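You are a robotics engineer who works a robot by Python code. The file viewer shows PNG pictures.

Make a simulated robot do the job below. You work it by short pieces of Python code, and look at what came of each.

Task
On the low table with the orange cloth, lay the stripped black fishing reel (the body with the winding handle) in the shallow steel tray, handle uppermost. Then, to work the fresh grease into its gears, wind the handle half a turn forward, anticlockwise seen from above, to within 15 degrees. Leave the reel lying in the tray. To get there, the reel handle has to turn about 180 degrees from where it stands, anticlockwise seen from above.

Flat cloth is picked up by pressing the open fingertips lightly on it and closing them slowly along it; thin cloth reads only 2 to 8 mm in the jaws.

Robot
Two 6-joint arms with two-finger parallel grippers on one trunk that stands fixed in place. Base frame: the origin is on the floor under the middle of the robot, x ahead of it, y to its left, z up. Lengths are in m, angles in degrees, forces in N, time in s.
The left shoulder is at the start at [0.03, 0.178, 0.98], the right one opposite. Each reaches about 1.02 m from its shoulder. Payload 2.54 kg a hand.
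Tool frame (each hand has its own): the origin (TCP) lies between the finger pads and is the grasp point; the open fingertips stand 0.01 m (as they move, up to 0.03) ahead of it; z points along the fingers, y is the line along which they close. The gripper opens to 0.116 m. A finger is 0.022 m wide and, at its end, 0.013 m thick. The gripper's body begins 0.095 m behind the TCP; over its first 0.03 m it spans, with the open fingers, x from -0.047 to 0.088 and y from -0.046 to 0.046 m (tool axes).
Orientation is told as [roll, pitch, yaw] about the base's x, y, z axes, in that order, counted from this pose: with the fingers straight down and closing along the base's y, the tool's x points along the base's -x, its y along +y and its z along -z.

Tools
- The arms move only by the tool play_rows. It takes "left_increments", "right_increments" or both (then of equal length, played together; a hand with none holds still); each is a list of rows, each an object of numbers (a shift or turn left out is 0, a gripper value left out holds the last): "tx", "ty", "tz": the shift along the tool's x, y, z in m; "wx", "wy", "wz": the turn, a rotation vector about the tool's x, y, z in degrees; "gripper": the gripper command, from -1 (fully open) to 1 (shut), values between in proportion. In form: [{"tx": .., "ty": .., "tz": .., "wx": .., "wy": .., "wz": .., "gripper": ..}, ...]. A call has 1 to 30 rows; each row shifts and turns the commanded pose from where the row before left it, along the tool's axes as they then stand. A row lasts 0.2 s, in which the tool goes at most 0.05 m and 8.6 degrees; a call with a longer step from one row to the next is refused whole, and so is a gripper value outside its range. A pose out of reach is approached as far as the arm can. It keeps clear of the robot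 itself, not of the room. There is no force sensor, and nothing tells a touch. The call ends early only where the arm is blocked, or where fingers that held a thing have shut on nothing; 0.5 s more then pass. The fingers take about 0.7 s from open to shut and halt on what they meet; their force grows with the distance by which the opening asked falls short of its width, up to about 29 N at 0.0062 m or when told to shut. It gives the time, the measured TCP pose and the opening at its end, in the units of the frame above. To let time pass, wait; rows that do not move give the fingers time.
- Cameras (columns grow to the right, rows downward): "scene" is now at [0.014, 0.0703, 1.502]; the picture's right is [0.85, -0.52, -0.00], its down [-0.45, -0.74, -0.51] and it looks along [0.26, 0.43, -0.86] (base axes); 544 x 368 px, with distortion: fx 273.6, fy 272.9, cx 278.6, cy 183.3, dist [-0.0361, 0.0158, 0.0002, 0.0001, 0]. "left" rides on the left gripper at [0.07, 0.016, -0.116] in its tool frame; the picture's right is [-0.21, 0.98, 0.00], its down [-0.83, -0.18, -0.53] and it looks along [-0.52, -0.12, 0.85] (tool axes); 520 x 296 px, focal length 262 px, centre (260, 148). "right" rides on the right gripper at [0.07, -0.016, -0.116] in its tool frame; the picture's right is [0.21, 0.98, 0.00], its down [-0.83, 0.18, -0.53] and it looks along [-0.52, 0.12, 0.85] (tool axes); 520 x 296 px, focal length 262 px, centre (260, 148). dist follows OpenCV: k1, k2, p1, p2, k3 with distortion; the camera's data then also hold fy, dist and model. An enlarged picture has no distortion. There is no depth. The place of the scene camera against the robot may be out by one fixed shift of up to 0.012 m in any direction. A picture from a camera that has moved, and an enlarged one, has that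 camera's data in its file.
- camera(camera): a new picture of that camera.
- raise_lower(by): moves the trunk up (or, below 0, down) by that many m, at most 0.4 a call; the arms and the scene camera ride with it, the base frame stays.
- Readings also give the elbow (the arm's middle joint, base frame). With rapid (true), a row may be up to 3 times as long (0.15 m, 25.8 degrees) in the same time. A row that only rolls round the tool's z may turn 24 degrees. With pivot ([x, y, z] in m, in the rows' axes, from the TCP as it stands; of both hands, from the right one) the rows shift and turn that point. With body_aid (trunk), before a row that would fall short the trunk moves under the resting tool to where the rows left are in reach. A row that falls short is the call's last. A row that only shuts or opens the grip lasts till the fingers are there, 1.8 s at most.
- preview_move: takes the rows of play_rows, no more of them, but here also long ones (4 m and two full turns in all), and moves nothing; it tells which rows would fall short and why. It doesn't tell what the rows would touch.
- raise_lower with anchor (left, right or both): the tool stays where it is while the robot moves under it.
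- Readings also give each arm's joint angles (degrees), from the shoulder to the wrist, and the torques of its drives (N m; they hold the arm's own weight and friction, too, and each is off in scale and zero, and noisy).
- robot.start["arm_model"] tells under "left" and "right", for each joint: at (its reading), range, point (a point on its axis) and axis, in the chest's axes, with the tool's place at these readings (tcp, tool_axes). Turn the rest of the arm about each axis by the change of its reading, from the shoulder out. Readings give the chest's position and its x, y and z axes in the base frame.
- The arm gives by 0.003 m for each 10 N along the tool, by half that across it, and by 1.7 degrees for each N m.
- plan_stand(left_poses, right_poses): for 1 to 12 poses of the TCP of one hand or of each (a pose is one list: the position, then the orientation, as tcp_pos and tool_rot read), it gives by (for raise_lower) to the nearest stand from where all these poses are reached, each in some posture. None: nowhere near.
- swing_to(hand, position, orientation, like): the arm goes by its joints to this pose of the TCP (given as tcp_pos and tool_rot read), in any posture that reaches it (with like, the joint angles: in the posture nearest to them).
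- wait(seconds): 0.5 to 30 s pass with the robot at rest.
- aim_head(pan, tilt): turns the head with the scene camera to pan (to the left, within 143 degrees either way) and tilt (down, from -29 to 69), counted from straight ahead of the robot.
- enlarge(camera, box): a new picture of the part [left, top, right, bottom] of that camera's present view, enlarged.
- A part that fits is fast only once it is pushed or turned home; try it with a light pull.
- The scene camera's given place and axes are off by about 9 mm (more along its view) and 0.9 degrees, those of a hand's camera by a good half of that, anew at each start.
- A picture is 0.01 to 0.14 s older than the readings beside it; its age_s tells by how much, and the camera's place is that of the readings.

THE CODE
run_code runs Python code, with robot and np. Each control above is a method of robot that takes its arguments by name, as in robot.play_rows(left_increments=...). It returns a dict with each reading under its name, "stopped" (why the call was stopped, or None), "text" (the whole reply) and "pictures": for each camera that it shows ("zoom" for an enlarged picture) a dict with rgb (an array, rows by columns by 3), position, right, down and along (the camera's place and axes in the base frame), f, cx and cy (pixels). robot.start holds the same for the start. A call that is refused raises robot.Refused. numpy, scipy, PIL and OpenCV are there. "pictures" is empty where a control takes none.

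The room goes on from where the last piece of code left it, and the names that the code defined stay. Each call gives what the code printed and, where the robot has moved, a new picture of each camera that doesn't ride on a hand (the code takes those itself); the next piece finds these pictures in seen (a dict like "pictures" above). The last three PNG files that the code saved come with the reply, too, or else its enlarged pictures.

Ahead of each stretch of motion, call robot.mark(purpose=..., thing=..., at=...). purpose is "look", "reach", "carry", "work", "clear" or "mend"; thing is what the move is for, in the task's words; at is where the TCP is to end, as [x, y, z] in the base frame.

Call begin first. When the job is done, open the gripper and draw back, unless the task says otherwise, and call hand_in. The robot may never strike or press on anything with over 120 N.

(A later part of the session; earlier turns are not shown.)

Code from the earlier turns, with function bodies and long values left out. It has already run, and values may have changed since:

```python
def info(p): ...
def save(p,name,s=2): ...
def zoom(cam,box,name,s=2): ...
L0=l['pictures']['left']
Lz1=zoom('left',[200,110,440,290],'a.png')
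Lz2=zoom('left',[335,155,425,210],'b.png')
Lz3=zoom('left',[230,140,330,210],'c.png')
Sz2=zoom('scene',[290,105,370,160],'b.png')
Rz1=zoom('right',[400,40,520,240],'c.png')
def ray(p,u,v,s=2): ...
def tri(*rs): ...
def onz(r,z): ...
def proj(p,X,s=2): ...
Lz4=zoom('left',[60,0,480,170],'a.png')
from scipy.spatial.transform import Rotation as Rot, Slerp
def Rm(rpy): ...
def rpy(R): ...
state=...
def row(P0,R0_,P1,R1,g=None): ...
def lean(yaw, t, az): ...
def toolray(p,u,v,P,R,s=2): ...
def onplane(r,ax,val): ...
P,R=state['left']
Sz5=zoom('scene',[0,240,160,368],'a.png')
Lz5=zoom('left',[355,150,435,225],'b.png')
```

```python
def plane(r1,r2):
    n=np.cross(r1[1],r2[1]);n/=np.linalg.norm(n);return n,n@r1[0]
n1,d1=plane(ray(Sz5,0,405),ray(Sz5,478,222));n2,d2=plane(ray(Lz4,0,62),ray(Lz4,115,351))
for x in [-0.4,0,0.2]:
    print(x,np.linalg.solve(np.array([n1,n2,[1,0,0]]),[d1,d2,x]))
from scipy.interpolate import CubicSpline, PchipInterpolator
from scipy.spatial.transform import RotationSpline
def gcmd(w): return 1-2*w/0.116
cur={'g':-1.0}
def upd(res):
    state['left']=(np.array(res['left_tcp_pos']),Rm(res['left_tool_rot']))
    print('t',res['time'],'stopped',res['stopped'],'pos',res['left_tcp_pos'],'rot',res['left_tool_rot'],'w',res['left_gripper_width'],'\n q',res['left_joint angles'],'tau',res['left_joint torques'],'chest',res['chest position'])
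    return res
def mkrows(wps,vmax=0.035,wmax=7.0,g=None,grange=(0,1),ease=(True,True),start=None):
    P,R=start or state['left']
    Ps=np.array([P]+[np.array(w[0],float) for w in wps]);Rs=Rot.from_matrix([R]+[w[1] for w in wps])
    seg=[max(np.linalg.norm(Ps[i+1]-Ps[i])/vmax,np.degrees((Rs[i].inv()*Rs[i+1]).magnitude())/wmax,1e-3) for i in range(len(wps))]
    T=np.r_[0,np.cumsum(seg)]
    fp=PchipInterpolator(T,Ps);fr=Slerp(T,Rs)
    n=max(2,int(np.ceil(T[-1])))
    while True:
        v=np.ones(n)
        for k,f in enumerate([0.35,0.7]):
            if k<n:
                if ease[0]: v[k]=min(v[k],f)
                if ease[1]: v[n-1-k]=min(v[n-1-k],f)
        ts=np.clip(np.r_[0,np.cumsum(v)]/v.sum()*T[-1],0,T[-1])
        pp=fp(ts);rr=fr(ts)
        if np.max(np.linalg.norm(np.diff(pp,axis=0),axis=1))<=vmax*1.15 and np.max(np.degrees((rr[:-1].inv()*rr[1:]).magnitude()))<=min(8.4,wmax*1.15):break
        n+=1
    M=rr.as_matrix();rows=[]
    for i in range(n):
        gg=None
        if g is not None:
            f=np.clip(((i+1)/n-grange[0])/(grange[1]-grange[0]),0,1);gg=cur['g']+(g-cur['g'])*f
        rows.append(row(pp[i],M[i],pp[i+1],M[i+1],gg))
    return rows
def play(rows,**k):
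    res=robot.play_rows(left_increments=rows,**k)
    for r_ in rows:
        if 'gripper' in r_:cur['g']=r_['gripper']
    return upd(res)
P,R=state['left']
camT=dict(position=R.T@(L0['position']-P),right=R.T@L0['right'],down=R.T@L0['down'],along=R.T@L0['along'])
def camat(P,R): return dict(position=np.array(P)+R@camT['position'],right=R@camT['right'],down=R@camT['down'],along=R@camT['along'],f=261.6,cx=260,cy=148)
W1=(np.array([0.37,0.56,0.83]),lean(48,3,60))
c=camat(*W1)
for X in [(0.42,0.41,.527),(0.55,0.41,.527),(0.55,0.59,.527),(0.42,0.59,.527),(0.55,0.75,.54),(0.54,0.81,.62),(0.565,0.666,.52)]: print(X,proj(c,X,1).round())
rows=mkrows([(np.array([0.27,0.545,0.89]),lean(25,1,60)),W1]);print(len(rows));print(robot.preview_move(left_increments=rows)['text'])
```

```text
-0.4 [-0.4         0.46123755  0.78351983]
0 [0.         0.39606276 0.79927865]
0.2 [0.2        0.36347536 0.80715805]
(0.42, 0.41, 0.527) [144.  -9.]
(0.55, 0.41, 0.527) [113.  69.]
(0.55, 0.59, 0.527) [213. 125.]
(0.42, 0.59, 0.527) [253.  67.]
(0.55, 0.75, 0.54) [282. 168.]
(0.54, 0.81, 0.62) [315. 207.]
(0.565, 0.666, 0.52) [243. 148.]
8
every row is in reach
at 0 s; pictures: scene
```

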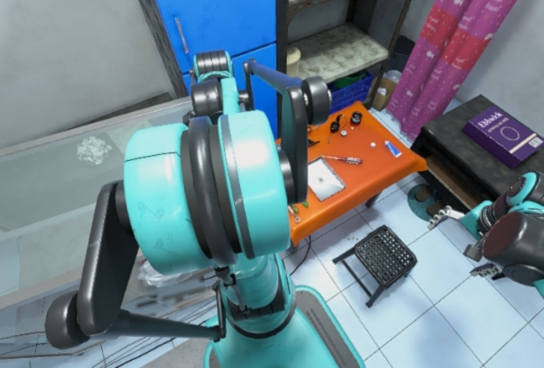

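```python
W1=(np.array([0.35,0.555,0.845]),lean(42,0,60))
rows=mkrows([(np.array([0.26,0.543,0.895]),lean(22,0,60)),W1])
robot.mark(purpose='reach',thing='stripped black fishing reel',at=[0.553,0.705,0.545])
res=play(rows)
L1=robot.camera(camera='left')['pictures']['left'];save(L1,'a.png');pose1=state['left']
def boxof(p,pts,m=10):
    uv=np.array([proj(p,X,1) for X in pts]);h,w=p['rgb'].shape[:2]
    return [int(max(0,uv[:,0].min()-m)),int(max(0,uv[:,1].min()-m)),int(min(w,uv[:,0].max()+m)),int(min(h,uv[:,1].max()+m))]
traypts=[(0.42,0.41,.527),(0.55,0.41,.527),(0.55,0.59,.527),(0.42,0.59,.527)]
reelpts=[(0.5,0.77,.52),(0.66,0.745,.52),(0.527,0.665,.52),(0.605,0.667,.52),(0.54,0.82,.64),(0.635,0.649,.51)]
L1t=zoom('left',boxof(L1,traypts),'b.png');L1r=zoom('left',boxof(L1,reelpts),'c.png')
```

```text
t 3.0 stopped None pos [0.3504, 0.5533, 0.8469] rot [0.2, 0.2, 41.9] w 0.1163 
 q [49.6, 23.3, 0.0, 129.8, -0.1, 90.0, -7.7] tau [0.2, -18.61, 0.26, -10.66, 0.05, -0.01, -0.07] chest [0.0023, 0.0014, 0.9789]
b.png 2.24 times; it has an f, cx and cy of its own {'position': array([0.2887, 0.5181, 0.9643]), 'right': array([-0.4923,  0.8704,  0.0013]), 'down': array([0.7371, 0.4161, 0.5325]), 'along': array([ 0.463 ,  0.2631, -0.8465]), 'f': 586.6, 'cx': 404.6, 'cy': 287.0, 'age_s': 0.039} (296, 520, 3)
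c.png 3.08 times; it has an f, cx and cy of its own {'position': array([0.2887, 0.5181, 0.9643]), 'right': array([-0.4923,  0.8704,  0.0013]), 'down': array([0.7371, 0.4161, 0.5325]), 'along': array([ 0.463 ,  0.2631, -0.8465]), 'f': 806.6, 'cx': 181.4, 'cy': 30.8, 'age_s': 0.039} (296, 520, 3)
at 3 s; pictures: scene, a.png, b.png, c.png
```

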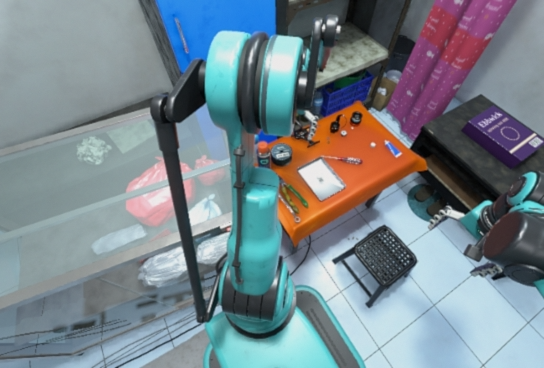

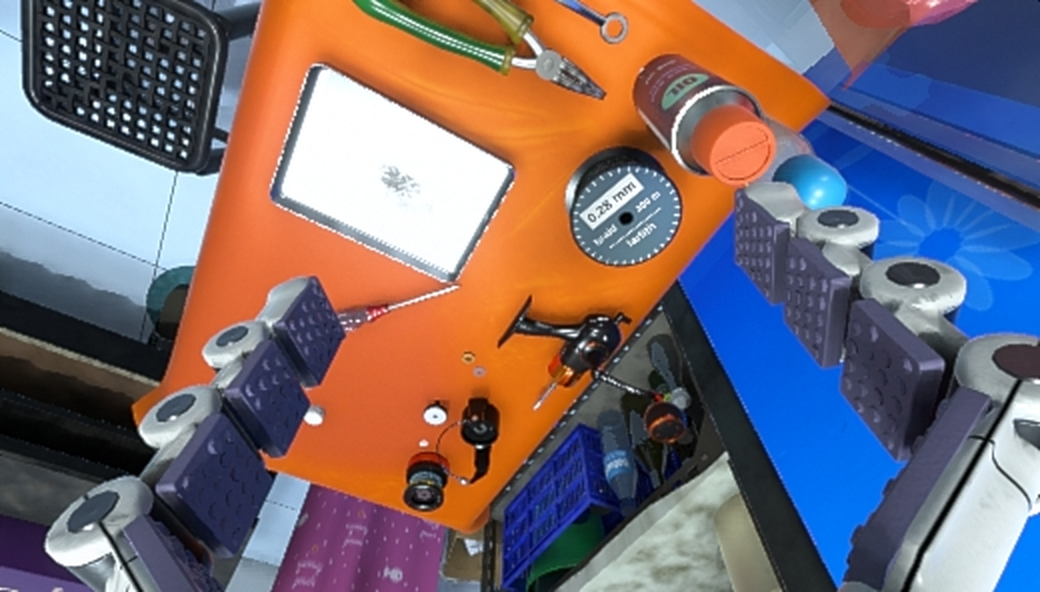

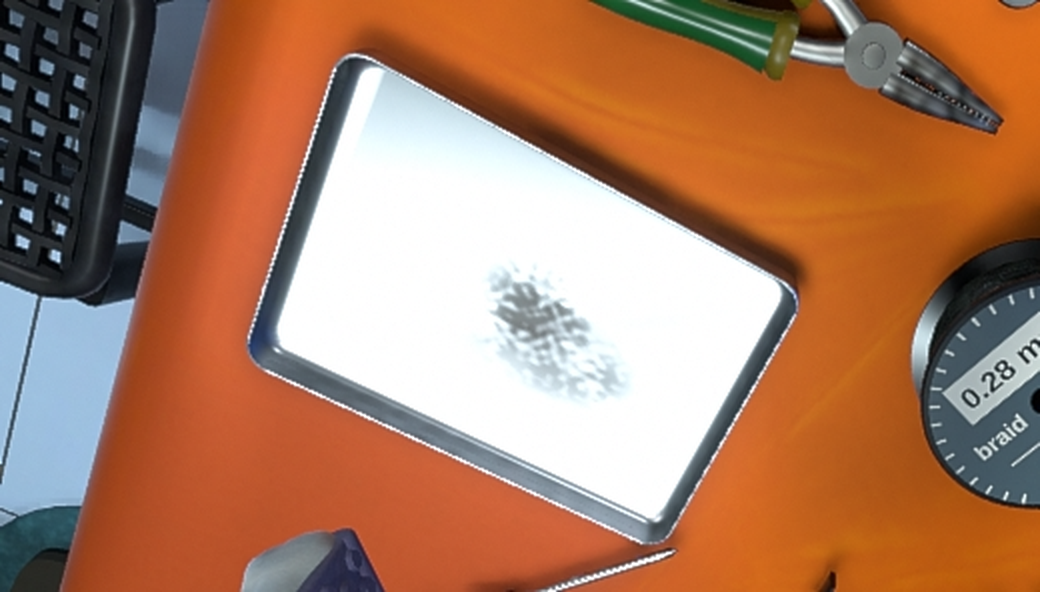

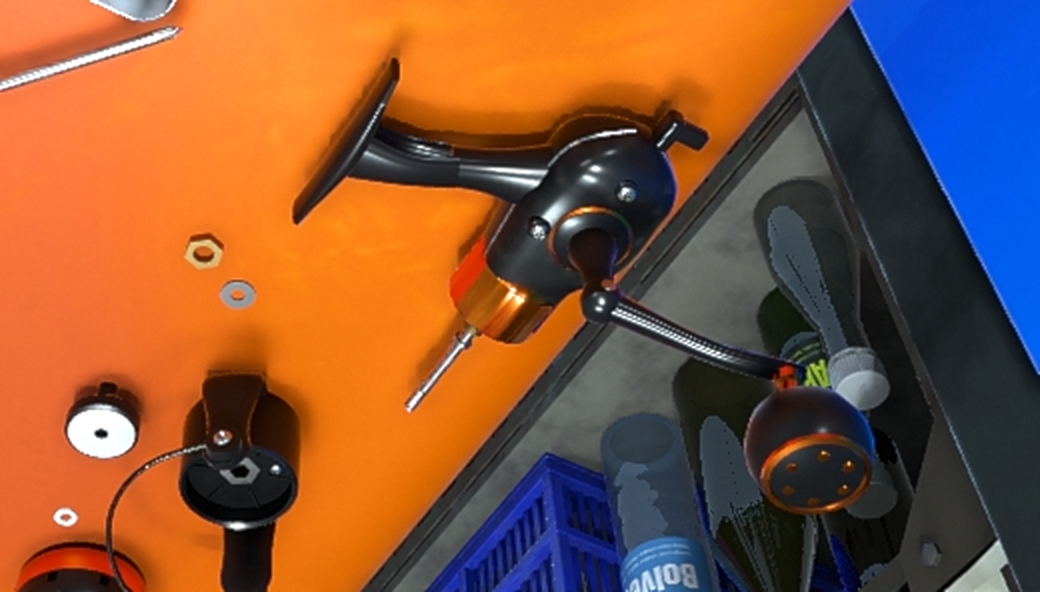

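```python
S1r=zoom('scene',[280,108,340,158],'a.png')
S1t=zoom('scene',[250,135,355,205],'b.png')
L1r2=zoom('left',[243,143,323,208],'c.png')
```

```text
a.png 7.35 times; it has an f, cx and cy of its own {'position': array([0.0148, 0.0706, 1.502 ]), 'right': array([ 0.8545, -0.5195, -0.0011]), 'down': array([-0.4485, -0.7367, -0.5061]), 'along': array([ 0.2621,  0.4329, -0.8625]), 'f': 2010.1, 'cx': 40.2, 'cy': 557.3, 'age_s': 0.029} (371, 544, 3)
b.png 5.16 times; it has an f, cx and cy of its own {'position': array([0.0148, 0.0706, 1.502 ]), 'right': array([ 0.8545, -0.5195, -0.0011]), 'down': array([-0.4485, -0.7367, -0.5061]), 'along': array([ 0.2621,  0.4329, -0.8625]), 'f': 1412.9, 'cx': 147.7, 'cy': 254.6, 'age_s': 0.029} (371, 544, 3)
c.png 4.55 times; it has an f, cx and cy of its own {'position': array([0.2887, 0.5181, 0.9643]), 'right': array([-0.4923,  0.8704,  0.0013]), 'down': array([0.7371, 0.4161, 0.5325]), 'along': array([ 0.463 ,  0.2631, -0.8465]), 'f': 1191.2, 'cx': 155.3, 'cy': 22.8, 'age_s': 0.039} (296, 520, 3)
at 3 s; pictures: a.png, b.png, c.png
```

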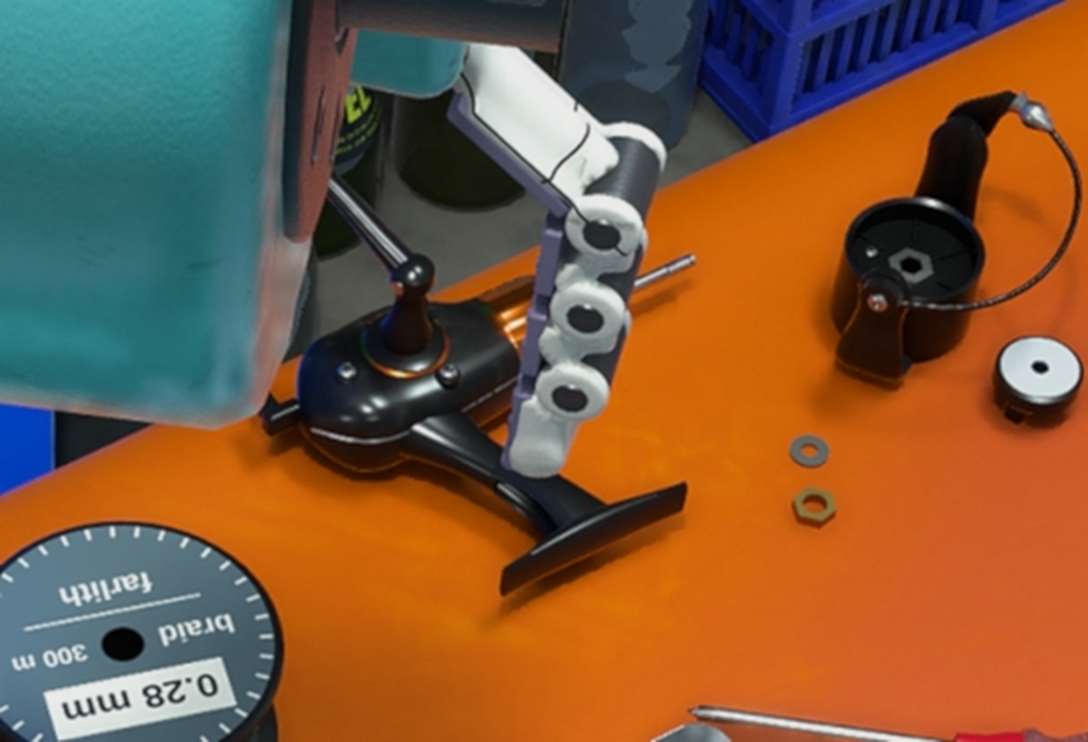

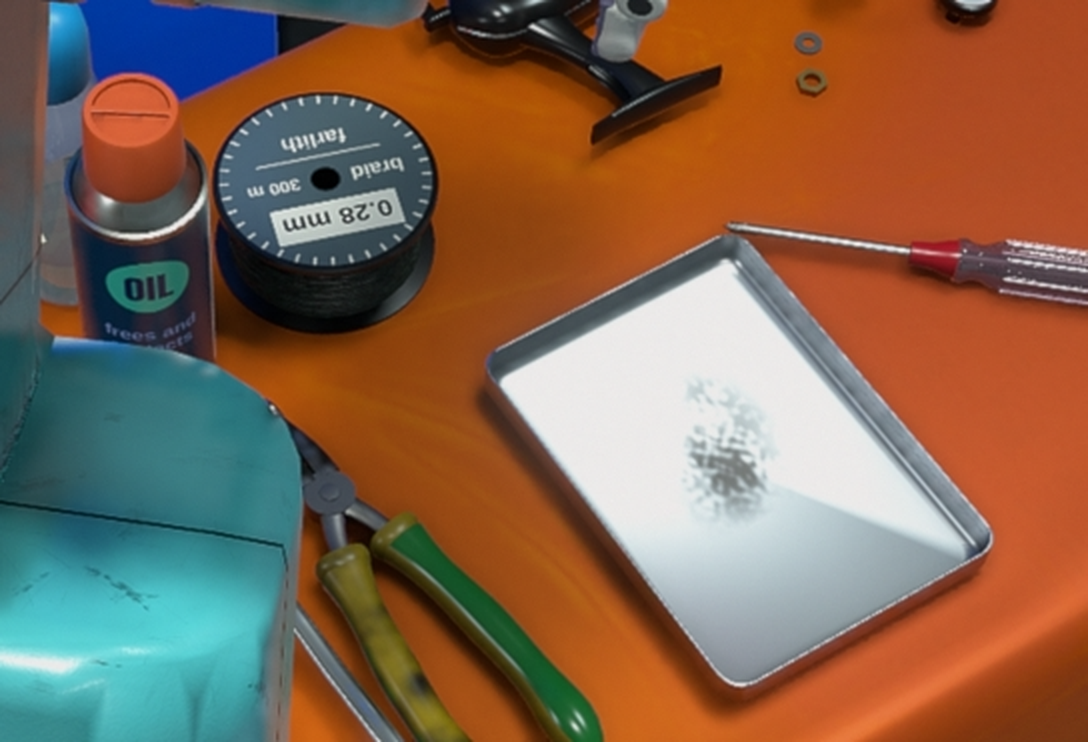

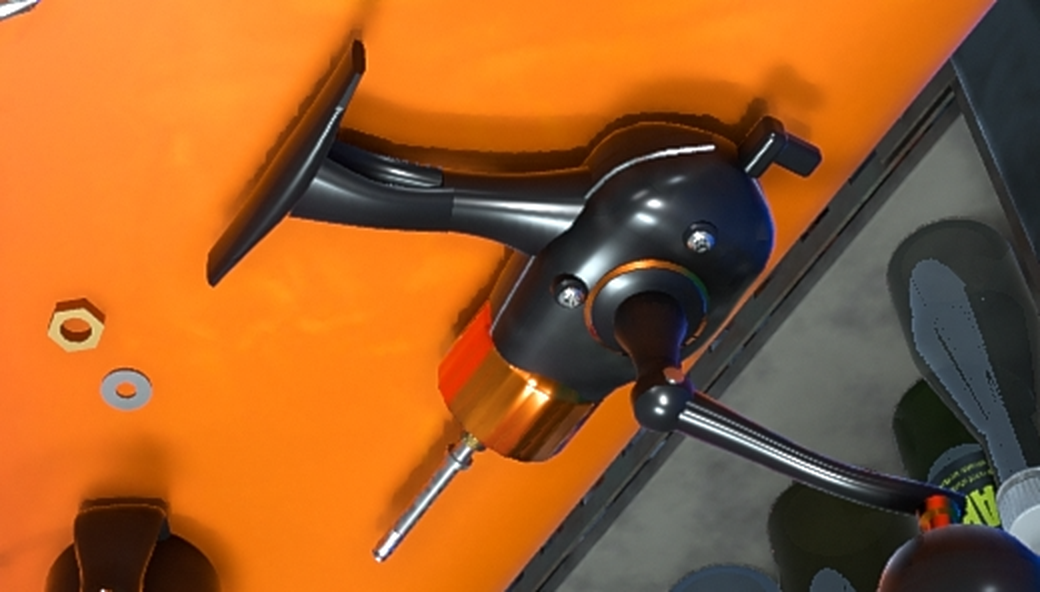

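```python
from scipy.optimize import least_squares
obs=[]
def add(p,cam,pose,s=2,sig=1.5,**pts):
    for n,uv in pts.items(): obs.append((n,p,cam,pose,np.array(uv,float)/s,sig/s))
add(Lz2,'L','l0',nut=(87,566),scrA=(551,238),scrB=(473,342),ball=(606,413),pin=(598,383),ring=(555,312),footF=(166,494))
add(Lz2,'L','l0',sig=4,kbase=(928,364),lever=(614,108))
add(Lz5,'L','l0',washer=(142,466),shaft=(379,478)); add(Lz5,'L','l0',sig=6,ktop=(775,418))
add(Lz1,'L','l0',ww=(607,432),cap=(595,399),spool=(637,107),oil=(672,80))
add(Lz3,'L','l0',sd=(851,421));add(Lz3,'L','l0',sig=3,c1=(255,530),c2=(149,210),c3=(824,436),c4=(775,96))
add(Sz2,'S','s0',nut=(521,500),washer=(517,451),ww=(842,313),cap=(727,375),sd=(410,689),shaft=(412,278),footF=(405,481))
add(Rz1,'R','r0',nut=(1001,387),washer=(1009,404),ww=(890,522),cap=(938,479));add(Rz1,'R','r0',sig=3,c1=(806,236),c2=(928,47))
add(L1r2,'L','l1',nut=(76,328),washer=(126,389),scrA=(701,240),scrB=(570,295),ball=(659,405),pin=(674,374),shaft=(378,558),ring=(646,310),footF=(212,285))
add(L1r2,'L','l1',sig=4,footR=(360,68),kbase=(938,500),lever=(813,170))
add(L1r,'L','l1',ww=(65,517),cap=(101,433),ktop=(816,474))
add(L1t,'L','l1',sd=(676,550),pl=(872,55));add(L1t,'L','l1',sig=3,c1=(252,358),c2=(347,57),c3=(657,543),c4=(797,296))
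add(L1,'L','l1',spool=(626,218),oil=(741,152))
add(S1r,'S','s1',nut=(814,505),washer=(809,450),cap=(1040,367),sd=(688,712),scrA=(346,370),scrB=(449,373),ball=(414,272),pin=(399,289),shaft=(693,260),ring=(405,341),footF=(685,484),footR=(503,568),spool=(123,644))
add(S1t,'S','s1',oil=(131,112),pl=(329,493));add(S1t,'S','s1',sig=3,c1=(990,540),c2=(738,686),c3=(733,236),c4=(487,364))
def corr(p,c,e=np.zeros(6)):
    M=np.array([p['right'],p['down'],p['along']]).T
    U,_,V=np.linalg.svd(M);M=U@V
    c=c+e
    q=dict(p);q['position']=np.array(p['position'])+M@c[:3];M2=M@Rot.from_rotvec(c[3:]).as_matrix()
    q['right'],q['down'],q['along']=M2.T;return q
def BA():
    global C,PT,E
    names=sorted({o[0] for o in obs});names=[n for n in names if len({o[3] for o in obs if o[0]==n})>1]
    poses=sorted({o[3] for o in obs});ob=[o for o in obs if o[0] in names]
    X0=np.array([tri(*[ray(o[1],*o[4],1) for o in ob if o[0]==n])[0] for n in names])
    sc={'L':[.003]*3+[.0055]*3,'R':[.003]*3+[.0055]*3,'S':[.008]*3+[.01]*3}
    def unpack(x):
        return {k:x[6*i:6*i+6]*sc[k] for i,k in enumerate('LRS')},{k:x[18+6*i:24+6*i]*np.array([.0005]*3+[.0015]*3) for i,k in enumerate(poses)},dict(zip(names,X0+0.01*x[18+6*len(poses):].reshape(-1,3)))
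    def f(x):
        c,e,pt=unpack(x);cache={};r=[]
        for n,p,cam,po,uv,sig in ob:
            if id(p) not in cache:cache[id(p)]=corr(p,c[cam],e[po])
            r+=list((proj(cache[id(p)],pt[n],1)-uv)/sig)
        return np.r_[r,x[:18+6*len(poses)]]
    s=least_squares(f,np.zeros(18+6*len(poses)+3*len(names)),loss='soft_l1',f_scale=2)
    C,E,PT=unpack(s.x);cov=np.linalg.inv(s.jac.T@s.jac);sd=np.sqrt(np.diag(cov))[18+6*len(poses):].reshape(-1,3)*10
    for k in C:print(k,np.round(C[k][:3]*1000,1),np.round(np.degrees(C[k][3:]),2))
    r=s.fun[:2*len(ob)].reshape(-1,2)
    for i,n in enumerate(names):print(n,PT[n].round(4),'sd mm',sd[i].round(1),'maxres',np.round(max(np.abs(r[j]).max() for j,o in enumerate(ob) if o[0]==n),1))
BA()
```

```text
L [-1.2 -0.8 -1.3] [-0.08 -0.06  0.24]
R [ 0.3 -0.2  0.2] [ 0.02  0.09 -0.17]
S [1.1 0.9 3.1] [ 0.46 -0.01 -0.29]
ball [0.5417 0.7439 0.5803] sd mm [2.6 2.2 3.9] maxres 0.5
c1 [0.5448 0.4115 0.5313] sd mm [2.7 2.3 4.1] maxres 0.4
c2 [0.4212 0.411  0.5297] sd mm [2.3 2.2 3.9] maxres 0.5
c3 [0.5448 0.5865 0.5311] sd mm [3.2 2.2 4.8] maxres 0.7
c4 [0.4205 0.5865 0.5302] sd mm [2.5 2.  4.6] maxres 1.1
cap [0.7194 0.647  0.5277] sd mm [3.6 2.6 4.4] maxres 1.5
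footF [0.5909 0.6614 0.5356] sd mm [2.8 2.2 4.1] maxres 0.3
footR [0.5219 0.6604 0.5397] sd mm [3.1 2.9 5.3] maxres 0.5
kbase [0.5245 0.7995 0.5973] sd mm [3.4 3.  4.7] maxres 0.7
ktop [0.5246 0.7971 0.6404] sd mm [3.6 3.8 5. ] maxres 0.1
lever [0.4997 0.7638 0.5322] sd mm [3.3 2.8 5.2] maxres 0.3
nut [0.6319 0.6455 0.5162] sd mm [3.  2.3 4.3] maxres 0.5
oil [0.3032 0.6618 0.6861] sd mm [1.7 1.7 3.4] maxres 1.1
pin [0.5352 0.7432 0.5776] sd mm [2.5 2.2 3.9] maxres 1.0
pl [0.3334 0.5682 0.5247] sd mm [2.  1.9 4.2] maxres 0.3
ring [0.5426 0.7462 0.5465] sd mm [2.6 2.3 4.1] maxres 0.9
scrA [0.5192 0.7444 0.5485] sd mm [2.5 2.2 4. ] maxres 0.4
scrB [0.5467 0.7282 0.5473] sd mm [2.6 2.2 4.1] maxres 0.5
sd [0.5477 0.596  0.5239] sd mm [2.6 2.1 4.1] maxres 0.9
shaft [0.651  0.74   0.5292] sd mm [3.3 2.7 4.4] maxres 1.0
spool [0.3996 0.681  0.5611] sd mm [2.2 2.1 4.2] maxres 0.4
washer [0.6453 0.6656 0.5137] sd mm [3.2 2.4 4.4] maxres 0.9
ww [0.7825 0.6572 0.5142] sd mm [4.1 2.9 4.6] maxres 0.5
at 3 s; pictures: none, as the robot has not moved
```

```python
q=corr(L1r2,C['L'],E['l1']);q0=corr(Lz2,C['L'],E['l0'])
for n,uv in dict(f_a=(335,145),f_b=(292,215),m_a=(452,176),m_b=(452,233),n_a=(520,173),n_b=(500,244),b_a=(587,168),b_b=(533,256),colA=(440,385),colB=(555,455),bodyR=(775,230)).items(): print(n,onz(ray(q,*uv),0.529))
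for n,uv in dict(f_a=(175,331),f_b=(186,410),m_a=(296,300),m_b=(325,347),b_a=(412,225),b_b=(422,319),bodyR=(636,260),colL=(417,440),colR=(577,440),levrear=(550,92)).items(): print('0',n,onz(ray(q0,*uv),0.529))
def reach(Pt,Rt):
    P,R=state['left']
    return robot.preview_move(left_increments=[row(P,R,np.array(Pt)-0.08*Rt[:,2],Rt),row(np.array(Pt)-0.08*Rt[:,2],Rt,Pt,Rt)])['text']
for az in [70,80,90,100]:
  for t in [15,20,25,30]:
    Rg=lean(105,t,az); tip=np.array([0.545,0.706,0.529])+Rg[:,2]*0.009; Pg=tip-0.03*Rg[:,2]
    print(az,t,Pg.round(3),reach(Pg,Rg)[:130],robot.plan_stand(left_poses=[[*Pg,*rpy(Rg)]])['text'])
```

```text
f_a [0.5477 0.6692 0.529 ]
f_b [0.5691 0.6701 0.529 ]
m_a [0.5422 0.6962 0.529 ]
m_b [0.5559 0.7044 0.529 ]
n_a [0.5341 0.7091 0.529 ]
n_b [0.5532 0.7156 0.529 ]
b_a [0.5257 0.7215 0.529 ]
b_b [0.5525 0.724  0.529 ]
colA [0.5958 0.7251 0.529 ]
colB [0.6012 0.7609 0.529 ]
bodyR [0.5194 0.7683 0.529 ]
0 f_a [0.5459 0.6674 0.529 ]
0 f_b [0.5713 0.6689 0.529 ]
0 m_a [0.5426 0.6951 0.529 ]
0 m_b [0.5586 0.7015 0.529 ]
0 b_a [0.526  0.7213 0.529 ]
0 b_b [0.5549 0.7236 0.529 ]
0 bodyR [0.5478 0.7714 0.529 ]
0 colL [0.5933 0.7225 0.529 ]
0 colR [0.6017 0.7599 0.529 ]
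0 levrear [0.4946 0.751  0.529 ]
70 15 [0.543 0.701 0.549] every row is in reach by: 0.0
70 20 [0.543 0.699 0.549] every row is in reach by: 0.0
70 25 [0.542 0.698 0.548] every row is in reach by: 0.0
70 30 [0.541 0.696 0.547] every row is in reach by: 0.0
80 15 [0.544 0.701 0.549] every row is in reach by: 0.0
80 20 [0.544 0.699 0.549] every row is in reach by: 0.0
80 25 [0.543 0.697 0.548] every row is in reach by: 0.0
80 30 [0.543 0.696 0.547] every row is in reach by: 0.0
90 15 [0.545 0.701 0.549] left hand would fall short: row 2 (row 2: joint 2 at its end (1 is at the shoulder); short by 0.004 m and 0.0 degrees; no clear po by: None
90 20 [0.545 0.699 0.549] every row is in reach by: 0.0
90 25 [0.545 0.697 0.548] every row is in reach by: 0.0
90 30 [0.545 0.695 0.547] every row is in reach by: 0.0
100 15 [0.546 0.701 0.549] left hand would fall short: row 2 (row 2: joint 2 at its end (1 is at the shoulder); short by 0.013 m and 0.0 degrees; no clear po by: None
100 20 [0.546 0.699 0.549] left hand would fall short: row 2 (row 2: joint 2 at its end (1 is at the shoulder); short by 0.008 m and 0.0 degrees; no clear po by: None
100 25 [0.547 0.697 0.548] left hand would fall short: row 2 (row 2: joint 2 at its end (1 is at the shoulder); short by 0.008 m and 0.0 degrees; no clear po by: None
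100 30 [0.547 0.696 0.547] left hand would fall short: row 2 (row 2: joint 2 at its end (1 is at the shoulder); short by 0.01 m and 0.0 degrees; no clear pos by: None
at 3 s; pictures: scene
```

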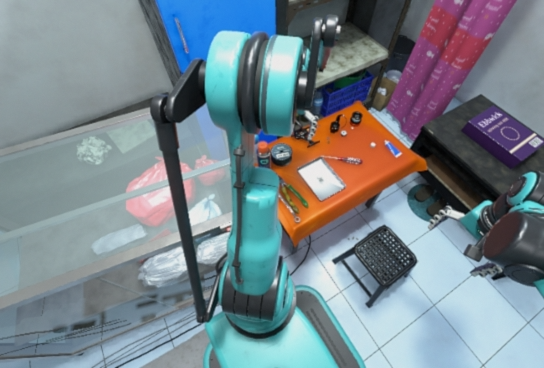

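```python
Rg=lean(108,20,85); G=np.array([0.549,0.699,0.529]); Pg=G+Rg[:,2]*(0.009-0.03)
print(Pg,rpy(Rg),reach(Pg,Rg))
Ppre=Pg-0.07*Rg[:,2]
rows=mkrows([(np.array([0.49,0.625,0.725]),lean(86,13,80)),(Ppre,Rg)],g=gcmd(0.042),grange=(0.1,0.7))
print(len(rows),robot.preview_move(left_increments=rows)['text'])
robot.mark(purpose='reach',thing='stripped black fishing reel',at=[float(x) for x in Pg.round(3)])
res=play(rows)
L2=robot.camera(camera='left')['pictures']['left'];save(L2,'a.png');pose2=state['left']
L2r=zoom('left',[130,40,370,200],'b.png')
```

```text
[0.54837401 0.69184491 0.54873355] [ -8.09401482 -18.35062391 109.30948703] every row is in reach
12 every row is in reach
t 6.0 stopped None pos [0.5464, 0.6696, 0.6169] rot [-8.5, -18.2, 109.4] w 0.0423 
 q [38.8, 70.7, 0.0, 138.8, -14.4, 75.9, 71.1] tau [-0.35, -29.17, 0.34, -9.6, -0.37, -0.48, 0.02] chest [0.0029, 0.0014, 0.9788]
b.png 1.85 times; it has an f, cx and cy of its own {'position': array([0.5515, 0.5627, 0.702 ]), 'right': array([-0.9938, -0.0874, -0.069 ]), 'down': array([-0.1082,  0.6114,  0.7838]), 'along': array([-0.0263,  0.7864, -0.6171]), 'f': 483.9, 'cx': 278.5, 'cy': 199.8, 'age_s': 0.019} (296, 520, 3)
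at 6 s; pictures: scene, a.png, b.png
```

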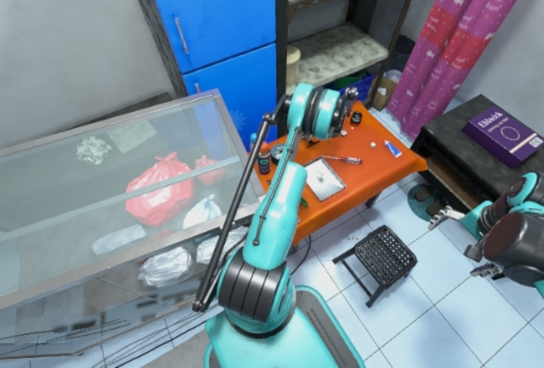

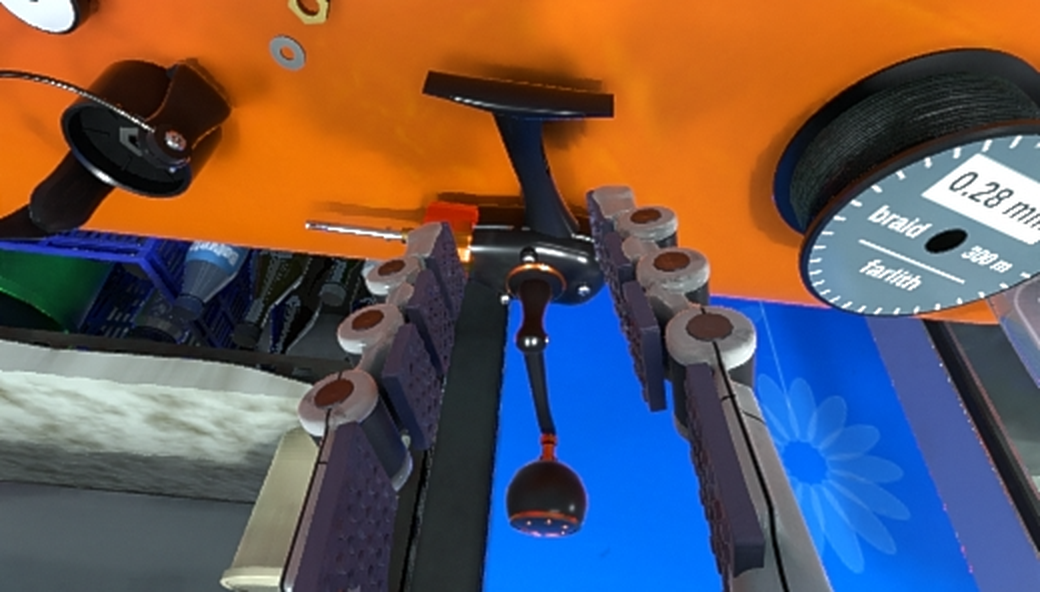

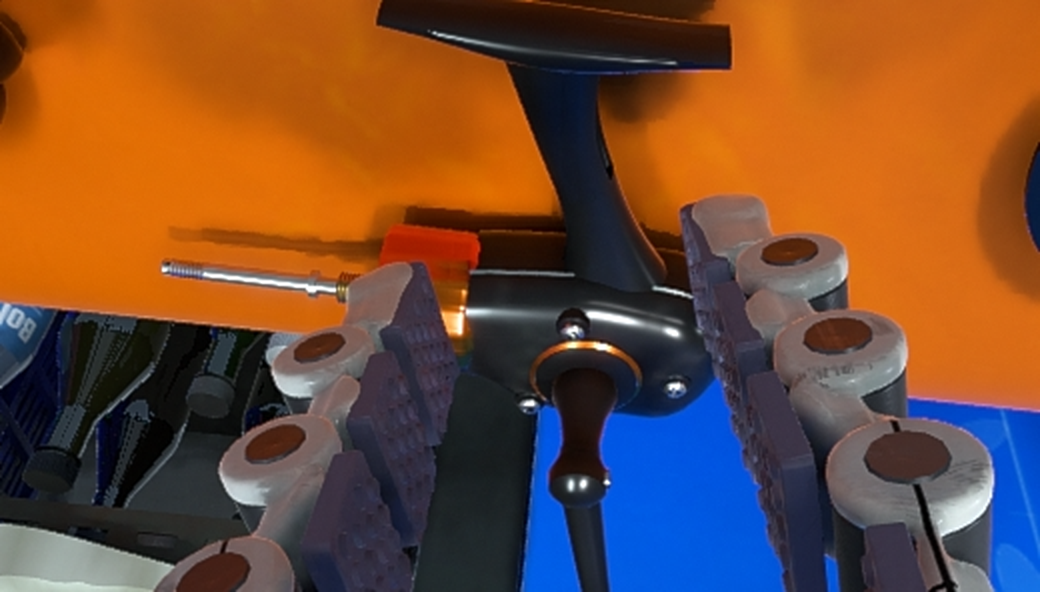

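```python
add(L2,'L','l2',washer=(287,52),spool=(946,240),ktop=(546,524));add(L2,'L','l2',sig=3,kbase=(548,437),footF=(423,92),footR=(613,116),nut=(309,6))
add(L2r,'L','l2',scrA=(676,387),scrB=(572,331),shaft=(163,268),ball=(578,484),pin=(609,480),ring=(586,378),scrC=(529,405))
add(Lz2,'L','l0',scrC=(613,345))
BA()
q=corr(L2r,C['L']);P,R=state['left']
for n,(u,v,y) in dict(Rtip_a=(681,211,.0211),Ltip_a=(427,265,-.0211),Ltip_b=(459,367,-.0211),Ld_b=(441,445,-.0211)).items():
    print(n,onplane(toolray(q,u,v,P,R),1,y),onplane(toolray(q,u,v,P,R),0,0.0105 if n[-1]=='a' else -0.0105))
q=corr(L2r,C['L'],E['l2']);zm=PT['shaft'][2]
for n,uv in dict(f_a=(597,80),f_b=(510,72),m_a=(612,178),m_b=(555,190),n_a=(636,232),n_b=(566,235),b_a=(665,268),b_b=(570,270)).items(): print(n,onz(ray(q,*uv),zm))
q=corr(L1r2,C['L'],E['l1'])
for n,uv in dict(f_a=(335,145),f_b=(292,215),m_a=(452,176),m_b=(452,233),n_a=(520,173),n_b=(500,244),b_a=(587,168),b_b=(533,256),colA=(440,385),colB=(555,455),bodyR=(775,230)).items(): print(n,onz(ray(q,*uv),zm))
L2k=zoom('left',[225,155,320,280],'a.png')
L2f=zoom('left',[195,25,325,135],'b.png')
```

```text
L [-0.7 -1.6 -2.6] [-0.18 -0.05  0.28]
R [ 0.9 -0.2 -0.4] [-0.01  0.23 -0.18]
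S [1.  1.5 3.8] [ 0.54 -0.05 -0.33]
ball [0.5402 0.7438 0.5826] sd mm [1.2 1.2 2.8] maxres 1.0
c1 [0.5432 0.4121 0.5338] sd mm [1.9 1.7 3.6] maxres 0.5
c2 [0.42   0.4116 0.5319] sd mm [1.6 1.5 3.4] maxres 0.6
c3 [0.5431 0.5866 0.534 ] sd mm [2.4 1.6 4.1] maxres 0.7
c4 [0.4193 0.5867 0.5326] sd mm [1.9 1.4 4. ] maxres 1.1
cap [0.7169 0.6469 0.531 ] sd mm [2.1 2.  3.4] maxres 1.4
footF [0.5887 0.6612 0.5389] sd mm [1.4 1.5 3.1] maxres 0.4
footR [0.5219 0.662  0.5395] sd mm [1.4 1.5 3.2] maxres 0.8
kbase [0.5243 0.8001 0.5984] sd mm [1.6 1.6 3. ] maxres 1.1
ktop [0.5252 0.7992 0.6397] sd mm [1.2 1.3 2.8] maxres 0.7
lever [0.4982 0.7635 0.535 ] sd mm [2.6 2.2 4.5] maxres 0.4
nut [0.6296 0.6454 0.5196] sd mm [1.6 1.6 3.2] maxres 0.7
oil [0.3023 0.6619 0.6875] sd mm [1.1 1.2 3. ] maxres 0.9
pin [0.5332 0.7427 0.5808] sd mm [1.2 1.2 2.8] maxres 1.0
pl [0.3324 0.5685 0.5268] sd mm [1.3 1.4 3.7] maxres 0.2
ring [0.54   0.7453 0.5503] sd mm [1.2 1.3 2.9] maxres 1.4
scrA [0.5175 0.7441 0.5511] sd mm [1.1 1.2 2.8] maxres 0.5
scrB [0.5448 0.7279 0.5504] sd mm [1.2 1.3 2.9] maxres 0.6
scrC [0.5532 0.7589 0.55  ] sd mm [1.2 1.3 2.9] maxres 0.2
sd [0.5459 0.5961 0.5268] sd mm [1.5 1.4 3.3] maxres 0.8
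shaft [0.648  0.7392 0.5335] sd mm [1.6 1.7 3.1] maxres 0.9
spool [0.3989 0.6817 0.5623] sd mm [1.1 1.  2.8] maxres 0.8
washer [0.6431 0.6654 0.5169] sd mm [1.7 1.7 3.3] maxres 0.8
ww [0.7796 0.6571 0.5178] sd mm [2.4 2.2 3.6] maxres 0.3
Rtip_a [0.0114 0.0211 0.034 ] [0.0105 0.0212 0.0361]
Ltip_a [ 0.0138 -0.0211  0.0278] [ 0.0105 -0.023   0.0359]
Ltip_b [-0.0056 -0.0211  0.0272] [-0.0105 -0.0232  0.0361]
Ld_b [-0.0037 -0.0211  0.001 ] [-0.0105 -0.0242  0.0115]
f_a [0.5462 0.6721 0.5335]
f_b [0.5636 0.6725 0.5335]
m_a [0.5401 0.696  0.5335]
m_b [0.5523 0.701  0.5335]
n_a [0.5326 0.7107 0.5335]
n_b [0.5486 0.714  0.5335]
b_a [0.5241 0.721  0.5335]
b_b [0.5466 0.7251 0.5335]
f_a [0.5449 0.6685 0.5335]
f_b [0.5663 0.6695 0.5335]
m_a [0.5396 0.6954 0.5335]
m_b [0.5531 0.7036 0.5335]
n_a [0.5315 0.7082 0.5335]
n_b [0.5505 0.7147 0.5335]
b_a [0.5231 0.7205 0.5335]
b_b [0.5498 0.7231 0.5335]
colA [0.5928 0.7242 0.5335]
colB [0.5982 0.7597 0.5335]
bodyR [0.5169 0.767  0.5335]
a.png 2.37 times; it has an f, cx and cy of its own {'position': array([0.5515, 0.5627, 0.702 ]), 'right': array([-0.9938, -0.0874, -0.069 ]), 'down': array([-0.1082,  0.6114,  0.7838]), 'along': array([-0.0263,  0.7864, -0.6171]), 'f': 619.4, 'cx': 230.4, 'cy': -16.6, 'age_s': 0.019} (296, 520, 3)
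b.png 2.69 times; it has an f, cx and cy of its own {'position': array([0.5515, 0.5627, 0.702 ]), 'right': array([-0.9938, -0.0874, -0.069 ]), 'down': array([-0.1082,  0.6114,  0.7838]), 'along': array([-0.0263,  0.7864, -0.6171]), 'f': 703.9, 'cx': 260.0, 'cy': 331.0, 'age_s': 0.019} (296, 520, 3)
at 6 s; pictures: a.png, b.png
```

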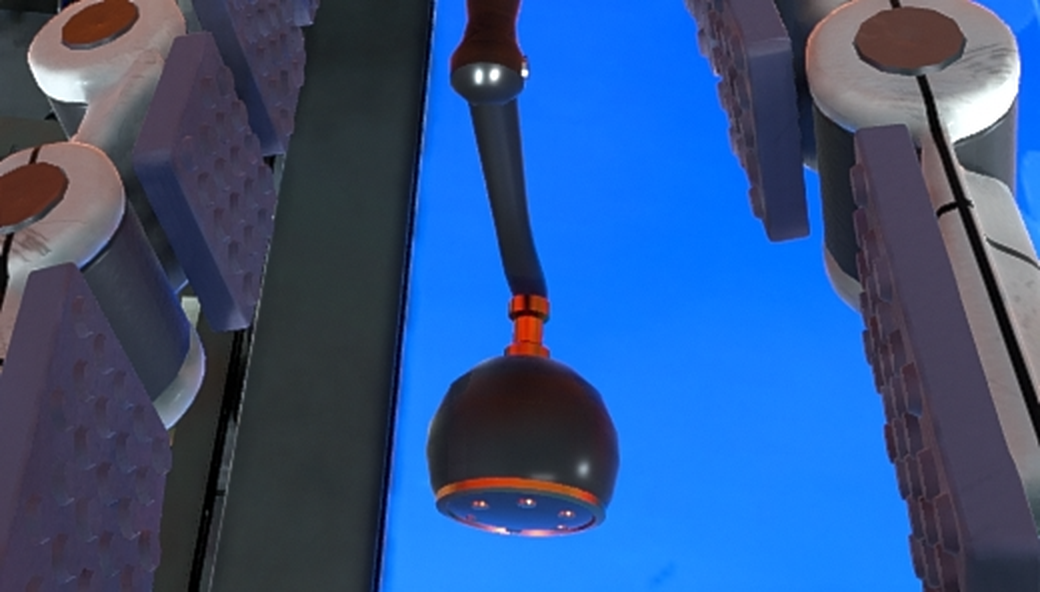

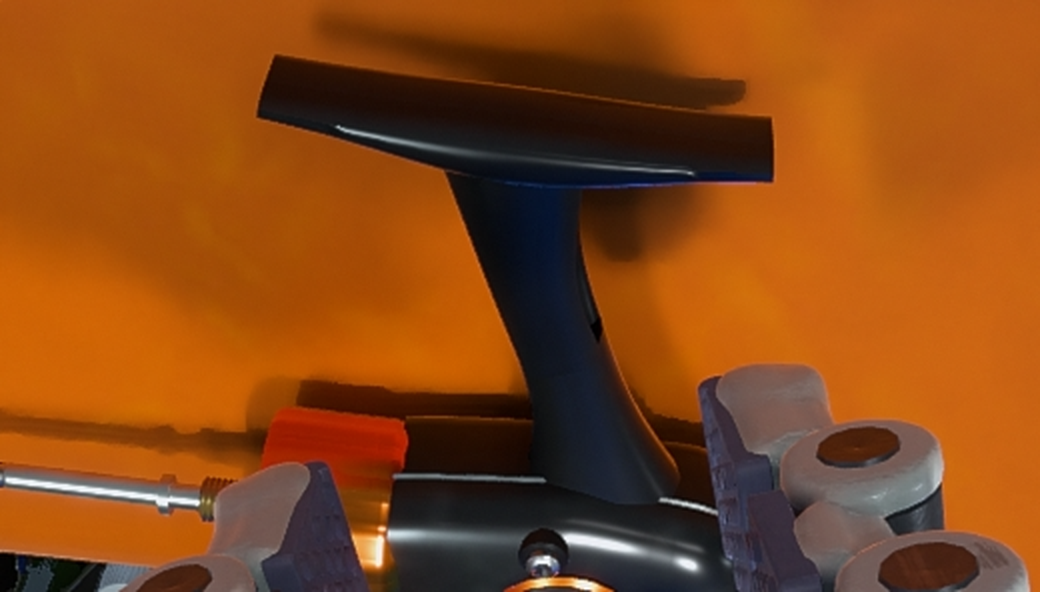

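```python
Rg=lean(109,20,86); G=np.array([0.5458,0.698,0.5342]); Pg=G+Rg[:,2]*(0.009-0.03)
rows=mkrows([(Pg,Rg)],vmax=0.016,g=gcmd(0.034),grange=(0,0.4))
print(Pg,len(rows),robot.preview_move(left_increments=rows)['text'])
robot.mark(purpose='reach',thing='stripped black fishing reel',at=[float(x) for x in Pg.round(3)])
res=play(rows)
L3=robot.camera(camera='left')['pictures']['left'];save(L3,'a.png');pose3=state['left']
L3r=zoom('left',[170,40,350,180],'b.png')
```

```text
[0.54529898 0.69083507 0.55393355] 6 every row is in reach
t 7.5 stopped None pos [0.5451, 0.6881, 0.554] rot [-7.8, -18.4, 110.3] w 0.0354 
 q [40.0, 81.0, 0.0, 139.0, -14.8, 76.3, 70.7] tau [0.21, -28.15, 0.33, -8.95, -0.19, -0.32, -0.03] chest [0.0026, 0.001, 0.9789]
b.png 2.11 times; it has an f, cx and cy of its own {'position': array([0.5521, 0.5835, 0.6399]), 'right': array([-0.9928, -0.1043, -0.0585]), 'down': array([-0.1104,  0.6085,  0.7859]), 'along': array([-0.0463,  0.7867, -0.6156]), 'f': 553.1, 'cx': 260.0, 'cy': 228.3, 'age_s': 0.039} (296, 520, 3)
at 8 s; pictures: scene, a.png, b.png
```

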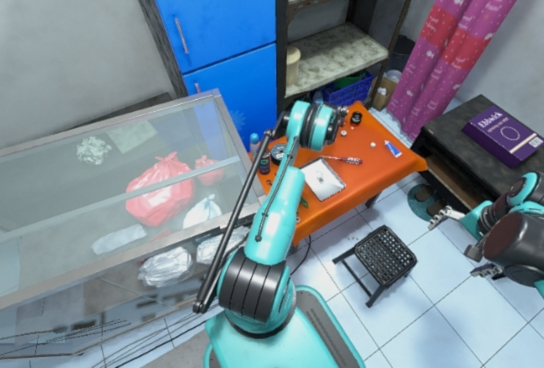

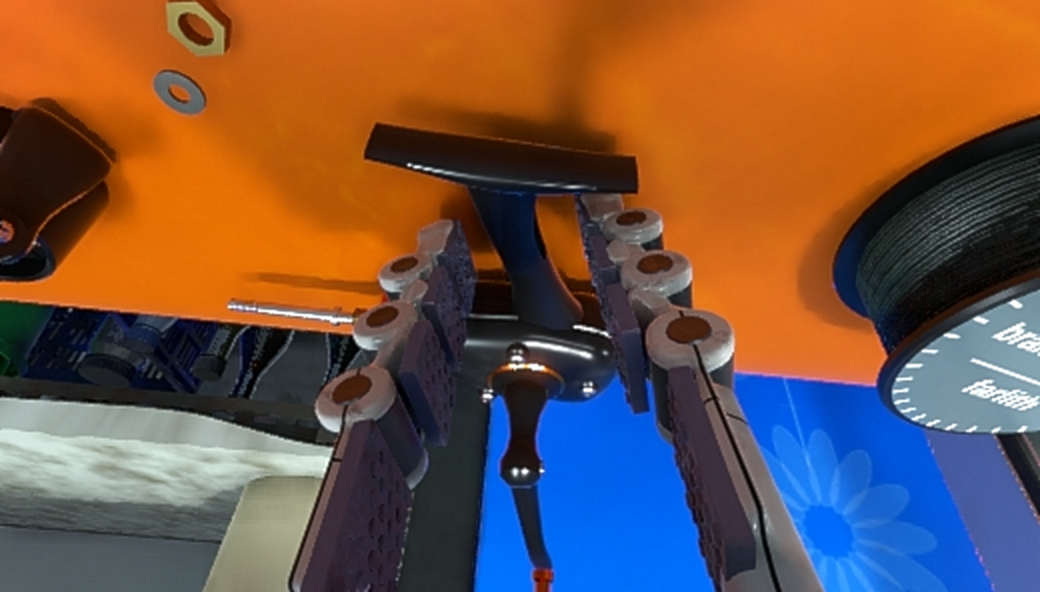

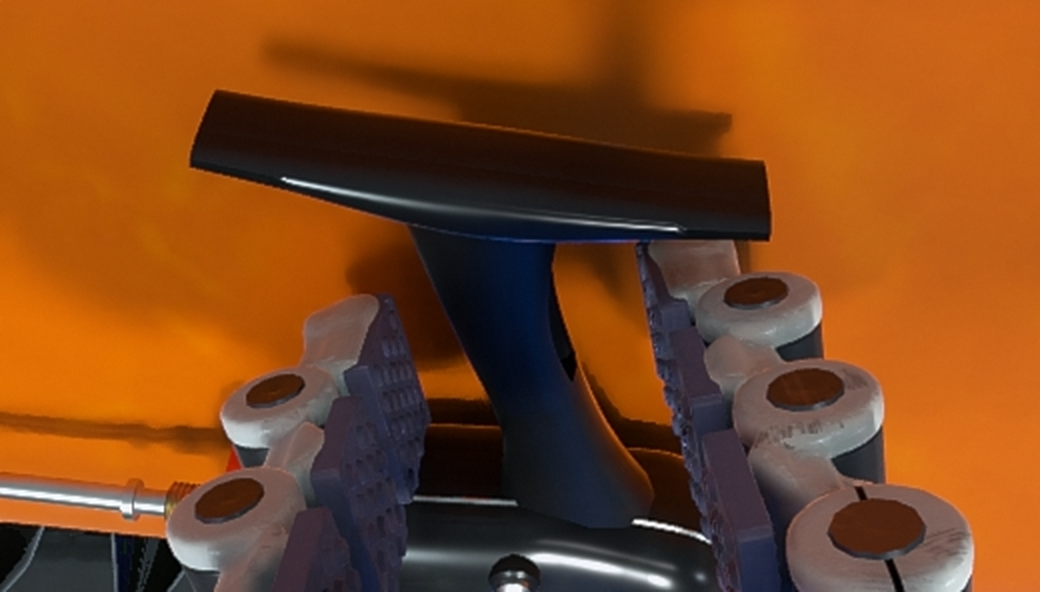

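```python
add(L3,'L','l3',washer=(180,92),nut=(196,29),scrA=(588,389),scrB=(517,358),scrC=(487,396),shaft=(229,305),ball=(520,471),pin=(543,469),footF=(364,157),footR=(637,193));add(L3,'L','l3',sig=3,kbase=(542,573),ring=(527,385))
BA()
P,R=state['left']
q=corr(L3r,C['L'],E['l3']);zm=PT['shaft'][2]
for n,uv in dict(f_a=(552,250),f_b=(410,228),m_a=(580,370),m_b=(485,385),n_a=(612,425),n_b=(503,440),b_a=(654,480),b_b=(506,490)).items():
    X=onz(ray(q,*uv),zm);print(n,X,(R.T@(X-P)).round(4))
for n,(u,v,y) in dict(Ltip_a=(391,296,-.0177),Ltip_b=(430,410,-.0177)).items():
    print(n,onplane(toolray(q,u,v,P,R),1,y),onplane(toolray(q,u,v,P,R),0,0.0105 if n[-1]=='a' else -0.0105))
for x in [.011,-.011]:
    for y in [-.028,-.008,.008,.028]: print((P+R@[x,y,0.03]).round(4))
```

```text
L [-0.9 -2.1 -3.4] [-0.27 -0.05  0.23]
R [ 1.  -0.2 -0.6] [-0.03  0.25 -0.18]
S [-0.2  1.9  3.6] [ 0.56  0.01 -0.4 ]
ball [0.5402 0.744  0.5828] sd mm [1.1 1.2 2.8] maxres 1.0
c1 [0.5432 0.4121 0.5346] sd mm [1.8 1.6 3.5] maxres 0.5
c2 [0.42   0.4115 0.5327] sd mm [1.5 1.4 3.3] maxres 0.6
c3 [0.5429 0.5866 0.5347] sd mm [2.4 1.6 4. ] maxres 0.7
c4 [0.4192 0.5866 0.5331] sd mm [1.8 1.4 4. ] maxres 1.1
cap [0.7169 0.6471 0.5318] sd mm [1.9 1.9 3.3] maxres 1.4
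footF [0.5884 0.6612 0.5399] sd mm [1.3 1.4 2.9] maxres 0.5
footR [0.5219 0.6622 0.5401] sd mm [1.1 1.2 2.9] maxres 1.0
kbase [0.524  0.8    0.5996] sd mm [1.3 1.4 2.9] maxres 1.5
ktop [0.5249 0.7993 0.6403] sd mm [1.1 1.3 2.8] maxres 0.6
lever [0.498  0.7635 0.5355] sd mm [2.6 2.2 4.5] maxres 0.4
nut [0.6297 0.6455 0.5203] sd mm [1.5 1.5 3.1] maxres 0.8
oil [0.3019 0.6618 0.6878] sd mm [1.1 1.2 3.1] maxres 0.8
pin [0.533  0.7428 0.5813] sd mm [1.  1.1 2.8] maxres 1.0
pl [0.3323 0.5683 0.5275] sd mm [1.2 1.3 3.6] maxres 0.2
ring [0.5399 0.7454 0.5508] sd mm [1.1 1.2 2.8] maxres 1.4
scrA [0.5175 0.7443 0.5513] sd mm [1.  1.1 2.8] maxres 0.9
scrB [0.5447 0.728  0.5509] sd mm [1.1 1.2 2.8] maxres 0.6
scrC [0.5531 0.759  0.5503] sd mm [1.1 1.3 2.8] maxres 0.5
sd [0.5458 0.5961 0.5275] sd mm [1.4 1.4 3.2] maxres 0.8
shaft [0.6481 0.7394 0.534 ] sd mm [1.4 1.6 2.9] maxres 1.0
spool [0.3987 0.6816 0.5626] sd mm [1.  1.  2.8] maxres 0.7
washer [0.6431 0.6655 0.5174] sd mm [1.5 1.6 3.1] maxres 0.9
ww [0.7797 0.6574 0.5186] sd mm [2.2 2.1 3.4] maxres 0.3
f_a [0.546  0.6733 0.534 ] [0.0198 0.0062 0.0138]
f_b [0.564  0.6724 0.534 ] [ 0.0265 -0.0105  0.0138]
m_a [0.5393 0.6949 0.534 ] [-0.0016  0.006   0.021 ]
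m_b [0.5524 0.7003 0.534 ] [-0.0021 -0.008   0.0231]
n_a [0.5328 0.7062 0.534 ] [-0.0138  0.0087  0.0247]
n_b [0.5487 0.7126 0.534 ] [-0.0143 -0.0083  0.0272]
b_a [0.5239 0.7187 0.534 ] [-0.0279  0.0133  0.0288]
b_b [0.5471 0.7256 0.534 ] [-0.0264 -0.0107  0.0316]
Ltip_a [ 0.0139 -0.0177  0.0243] [ 0.0105 -0.0195  0.0324]
Ltip_b [-0.0063 -0.0177  0.0265] [-0.0105 -0.0194  0.0342]
[0.5757 0.697  0.5259]
[0.5568 0.691  0.5234]
[0.5417 0.6861 0.5213]
[0.5229 0.68   0.5187]
[0.5685 0.7166 0.5329]
[0.5496 0.7105 0.5303]
[0.5345 0.7057 0.5282]
[0.5156 0.6996 0.5257]
at 8 s; pictures: none, as the robot has not moved
```

```python
P,R=state['left']
P1=P+np.array([-0.001,0.004,-0.0015])
robot.mark(purpose='reach',thing='stripped black fishing reel',at=[float(x) for x in P1.round(3)])
rows=[row(P,R,P1,R,gcmd(0.028)),dict(gripper=gcmd(0.021)),dict(gripper=gcmd(0.013)),dict(gripper=1.0)]
res=play(rows)
L4=robot.camera(camera='left')['pictures']['left'];save(L4,'a.png');pose4=state['left']
L4r=zoom('left',[110,55,350,250],'b.png')
```

```text
t 8.9 stopped None pos [0.5431, 0.6929, 0.5534] rot [-7.7, -18.4, 110.3] w 0.016 
 q [40.4, 81.5, 0.0, 138.8, -14.7, 76.3, 70.4] tau [-0.14, -28.4, 0.36, -9.65, -0.34, -0.74, -0.01] chest [0.0026, 0.001, 0.9788]
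b.png 1.52 times; it has an f, cx and cy of its own {'position': array([0.5491, 0.5857, 0.6384]), 'right': array([-0.9928, -0.1043, -0.0577]), 'down': array([-0.1096,  0.6081,  0.7862]), 'along': array([-0.047 ,  0.787 , -0.6152]), 'f': 397.1, 'cx': 305.5, 'cy': 141.2, 'age_s': 0.042} (296, 520, 3)
at 9 s; pictures: scene, a.png, b.png
```

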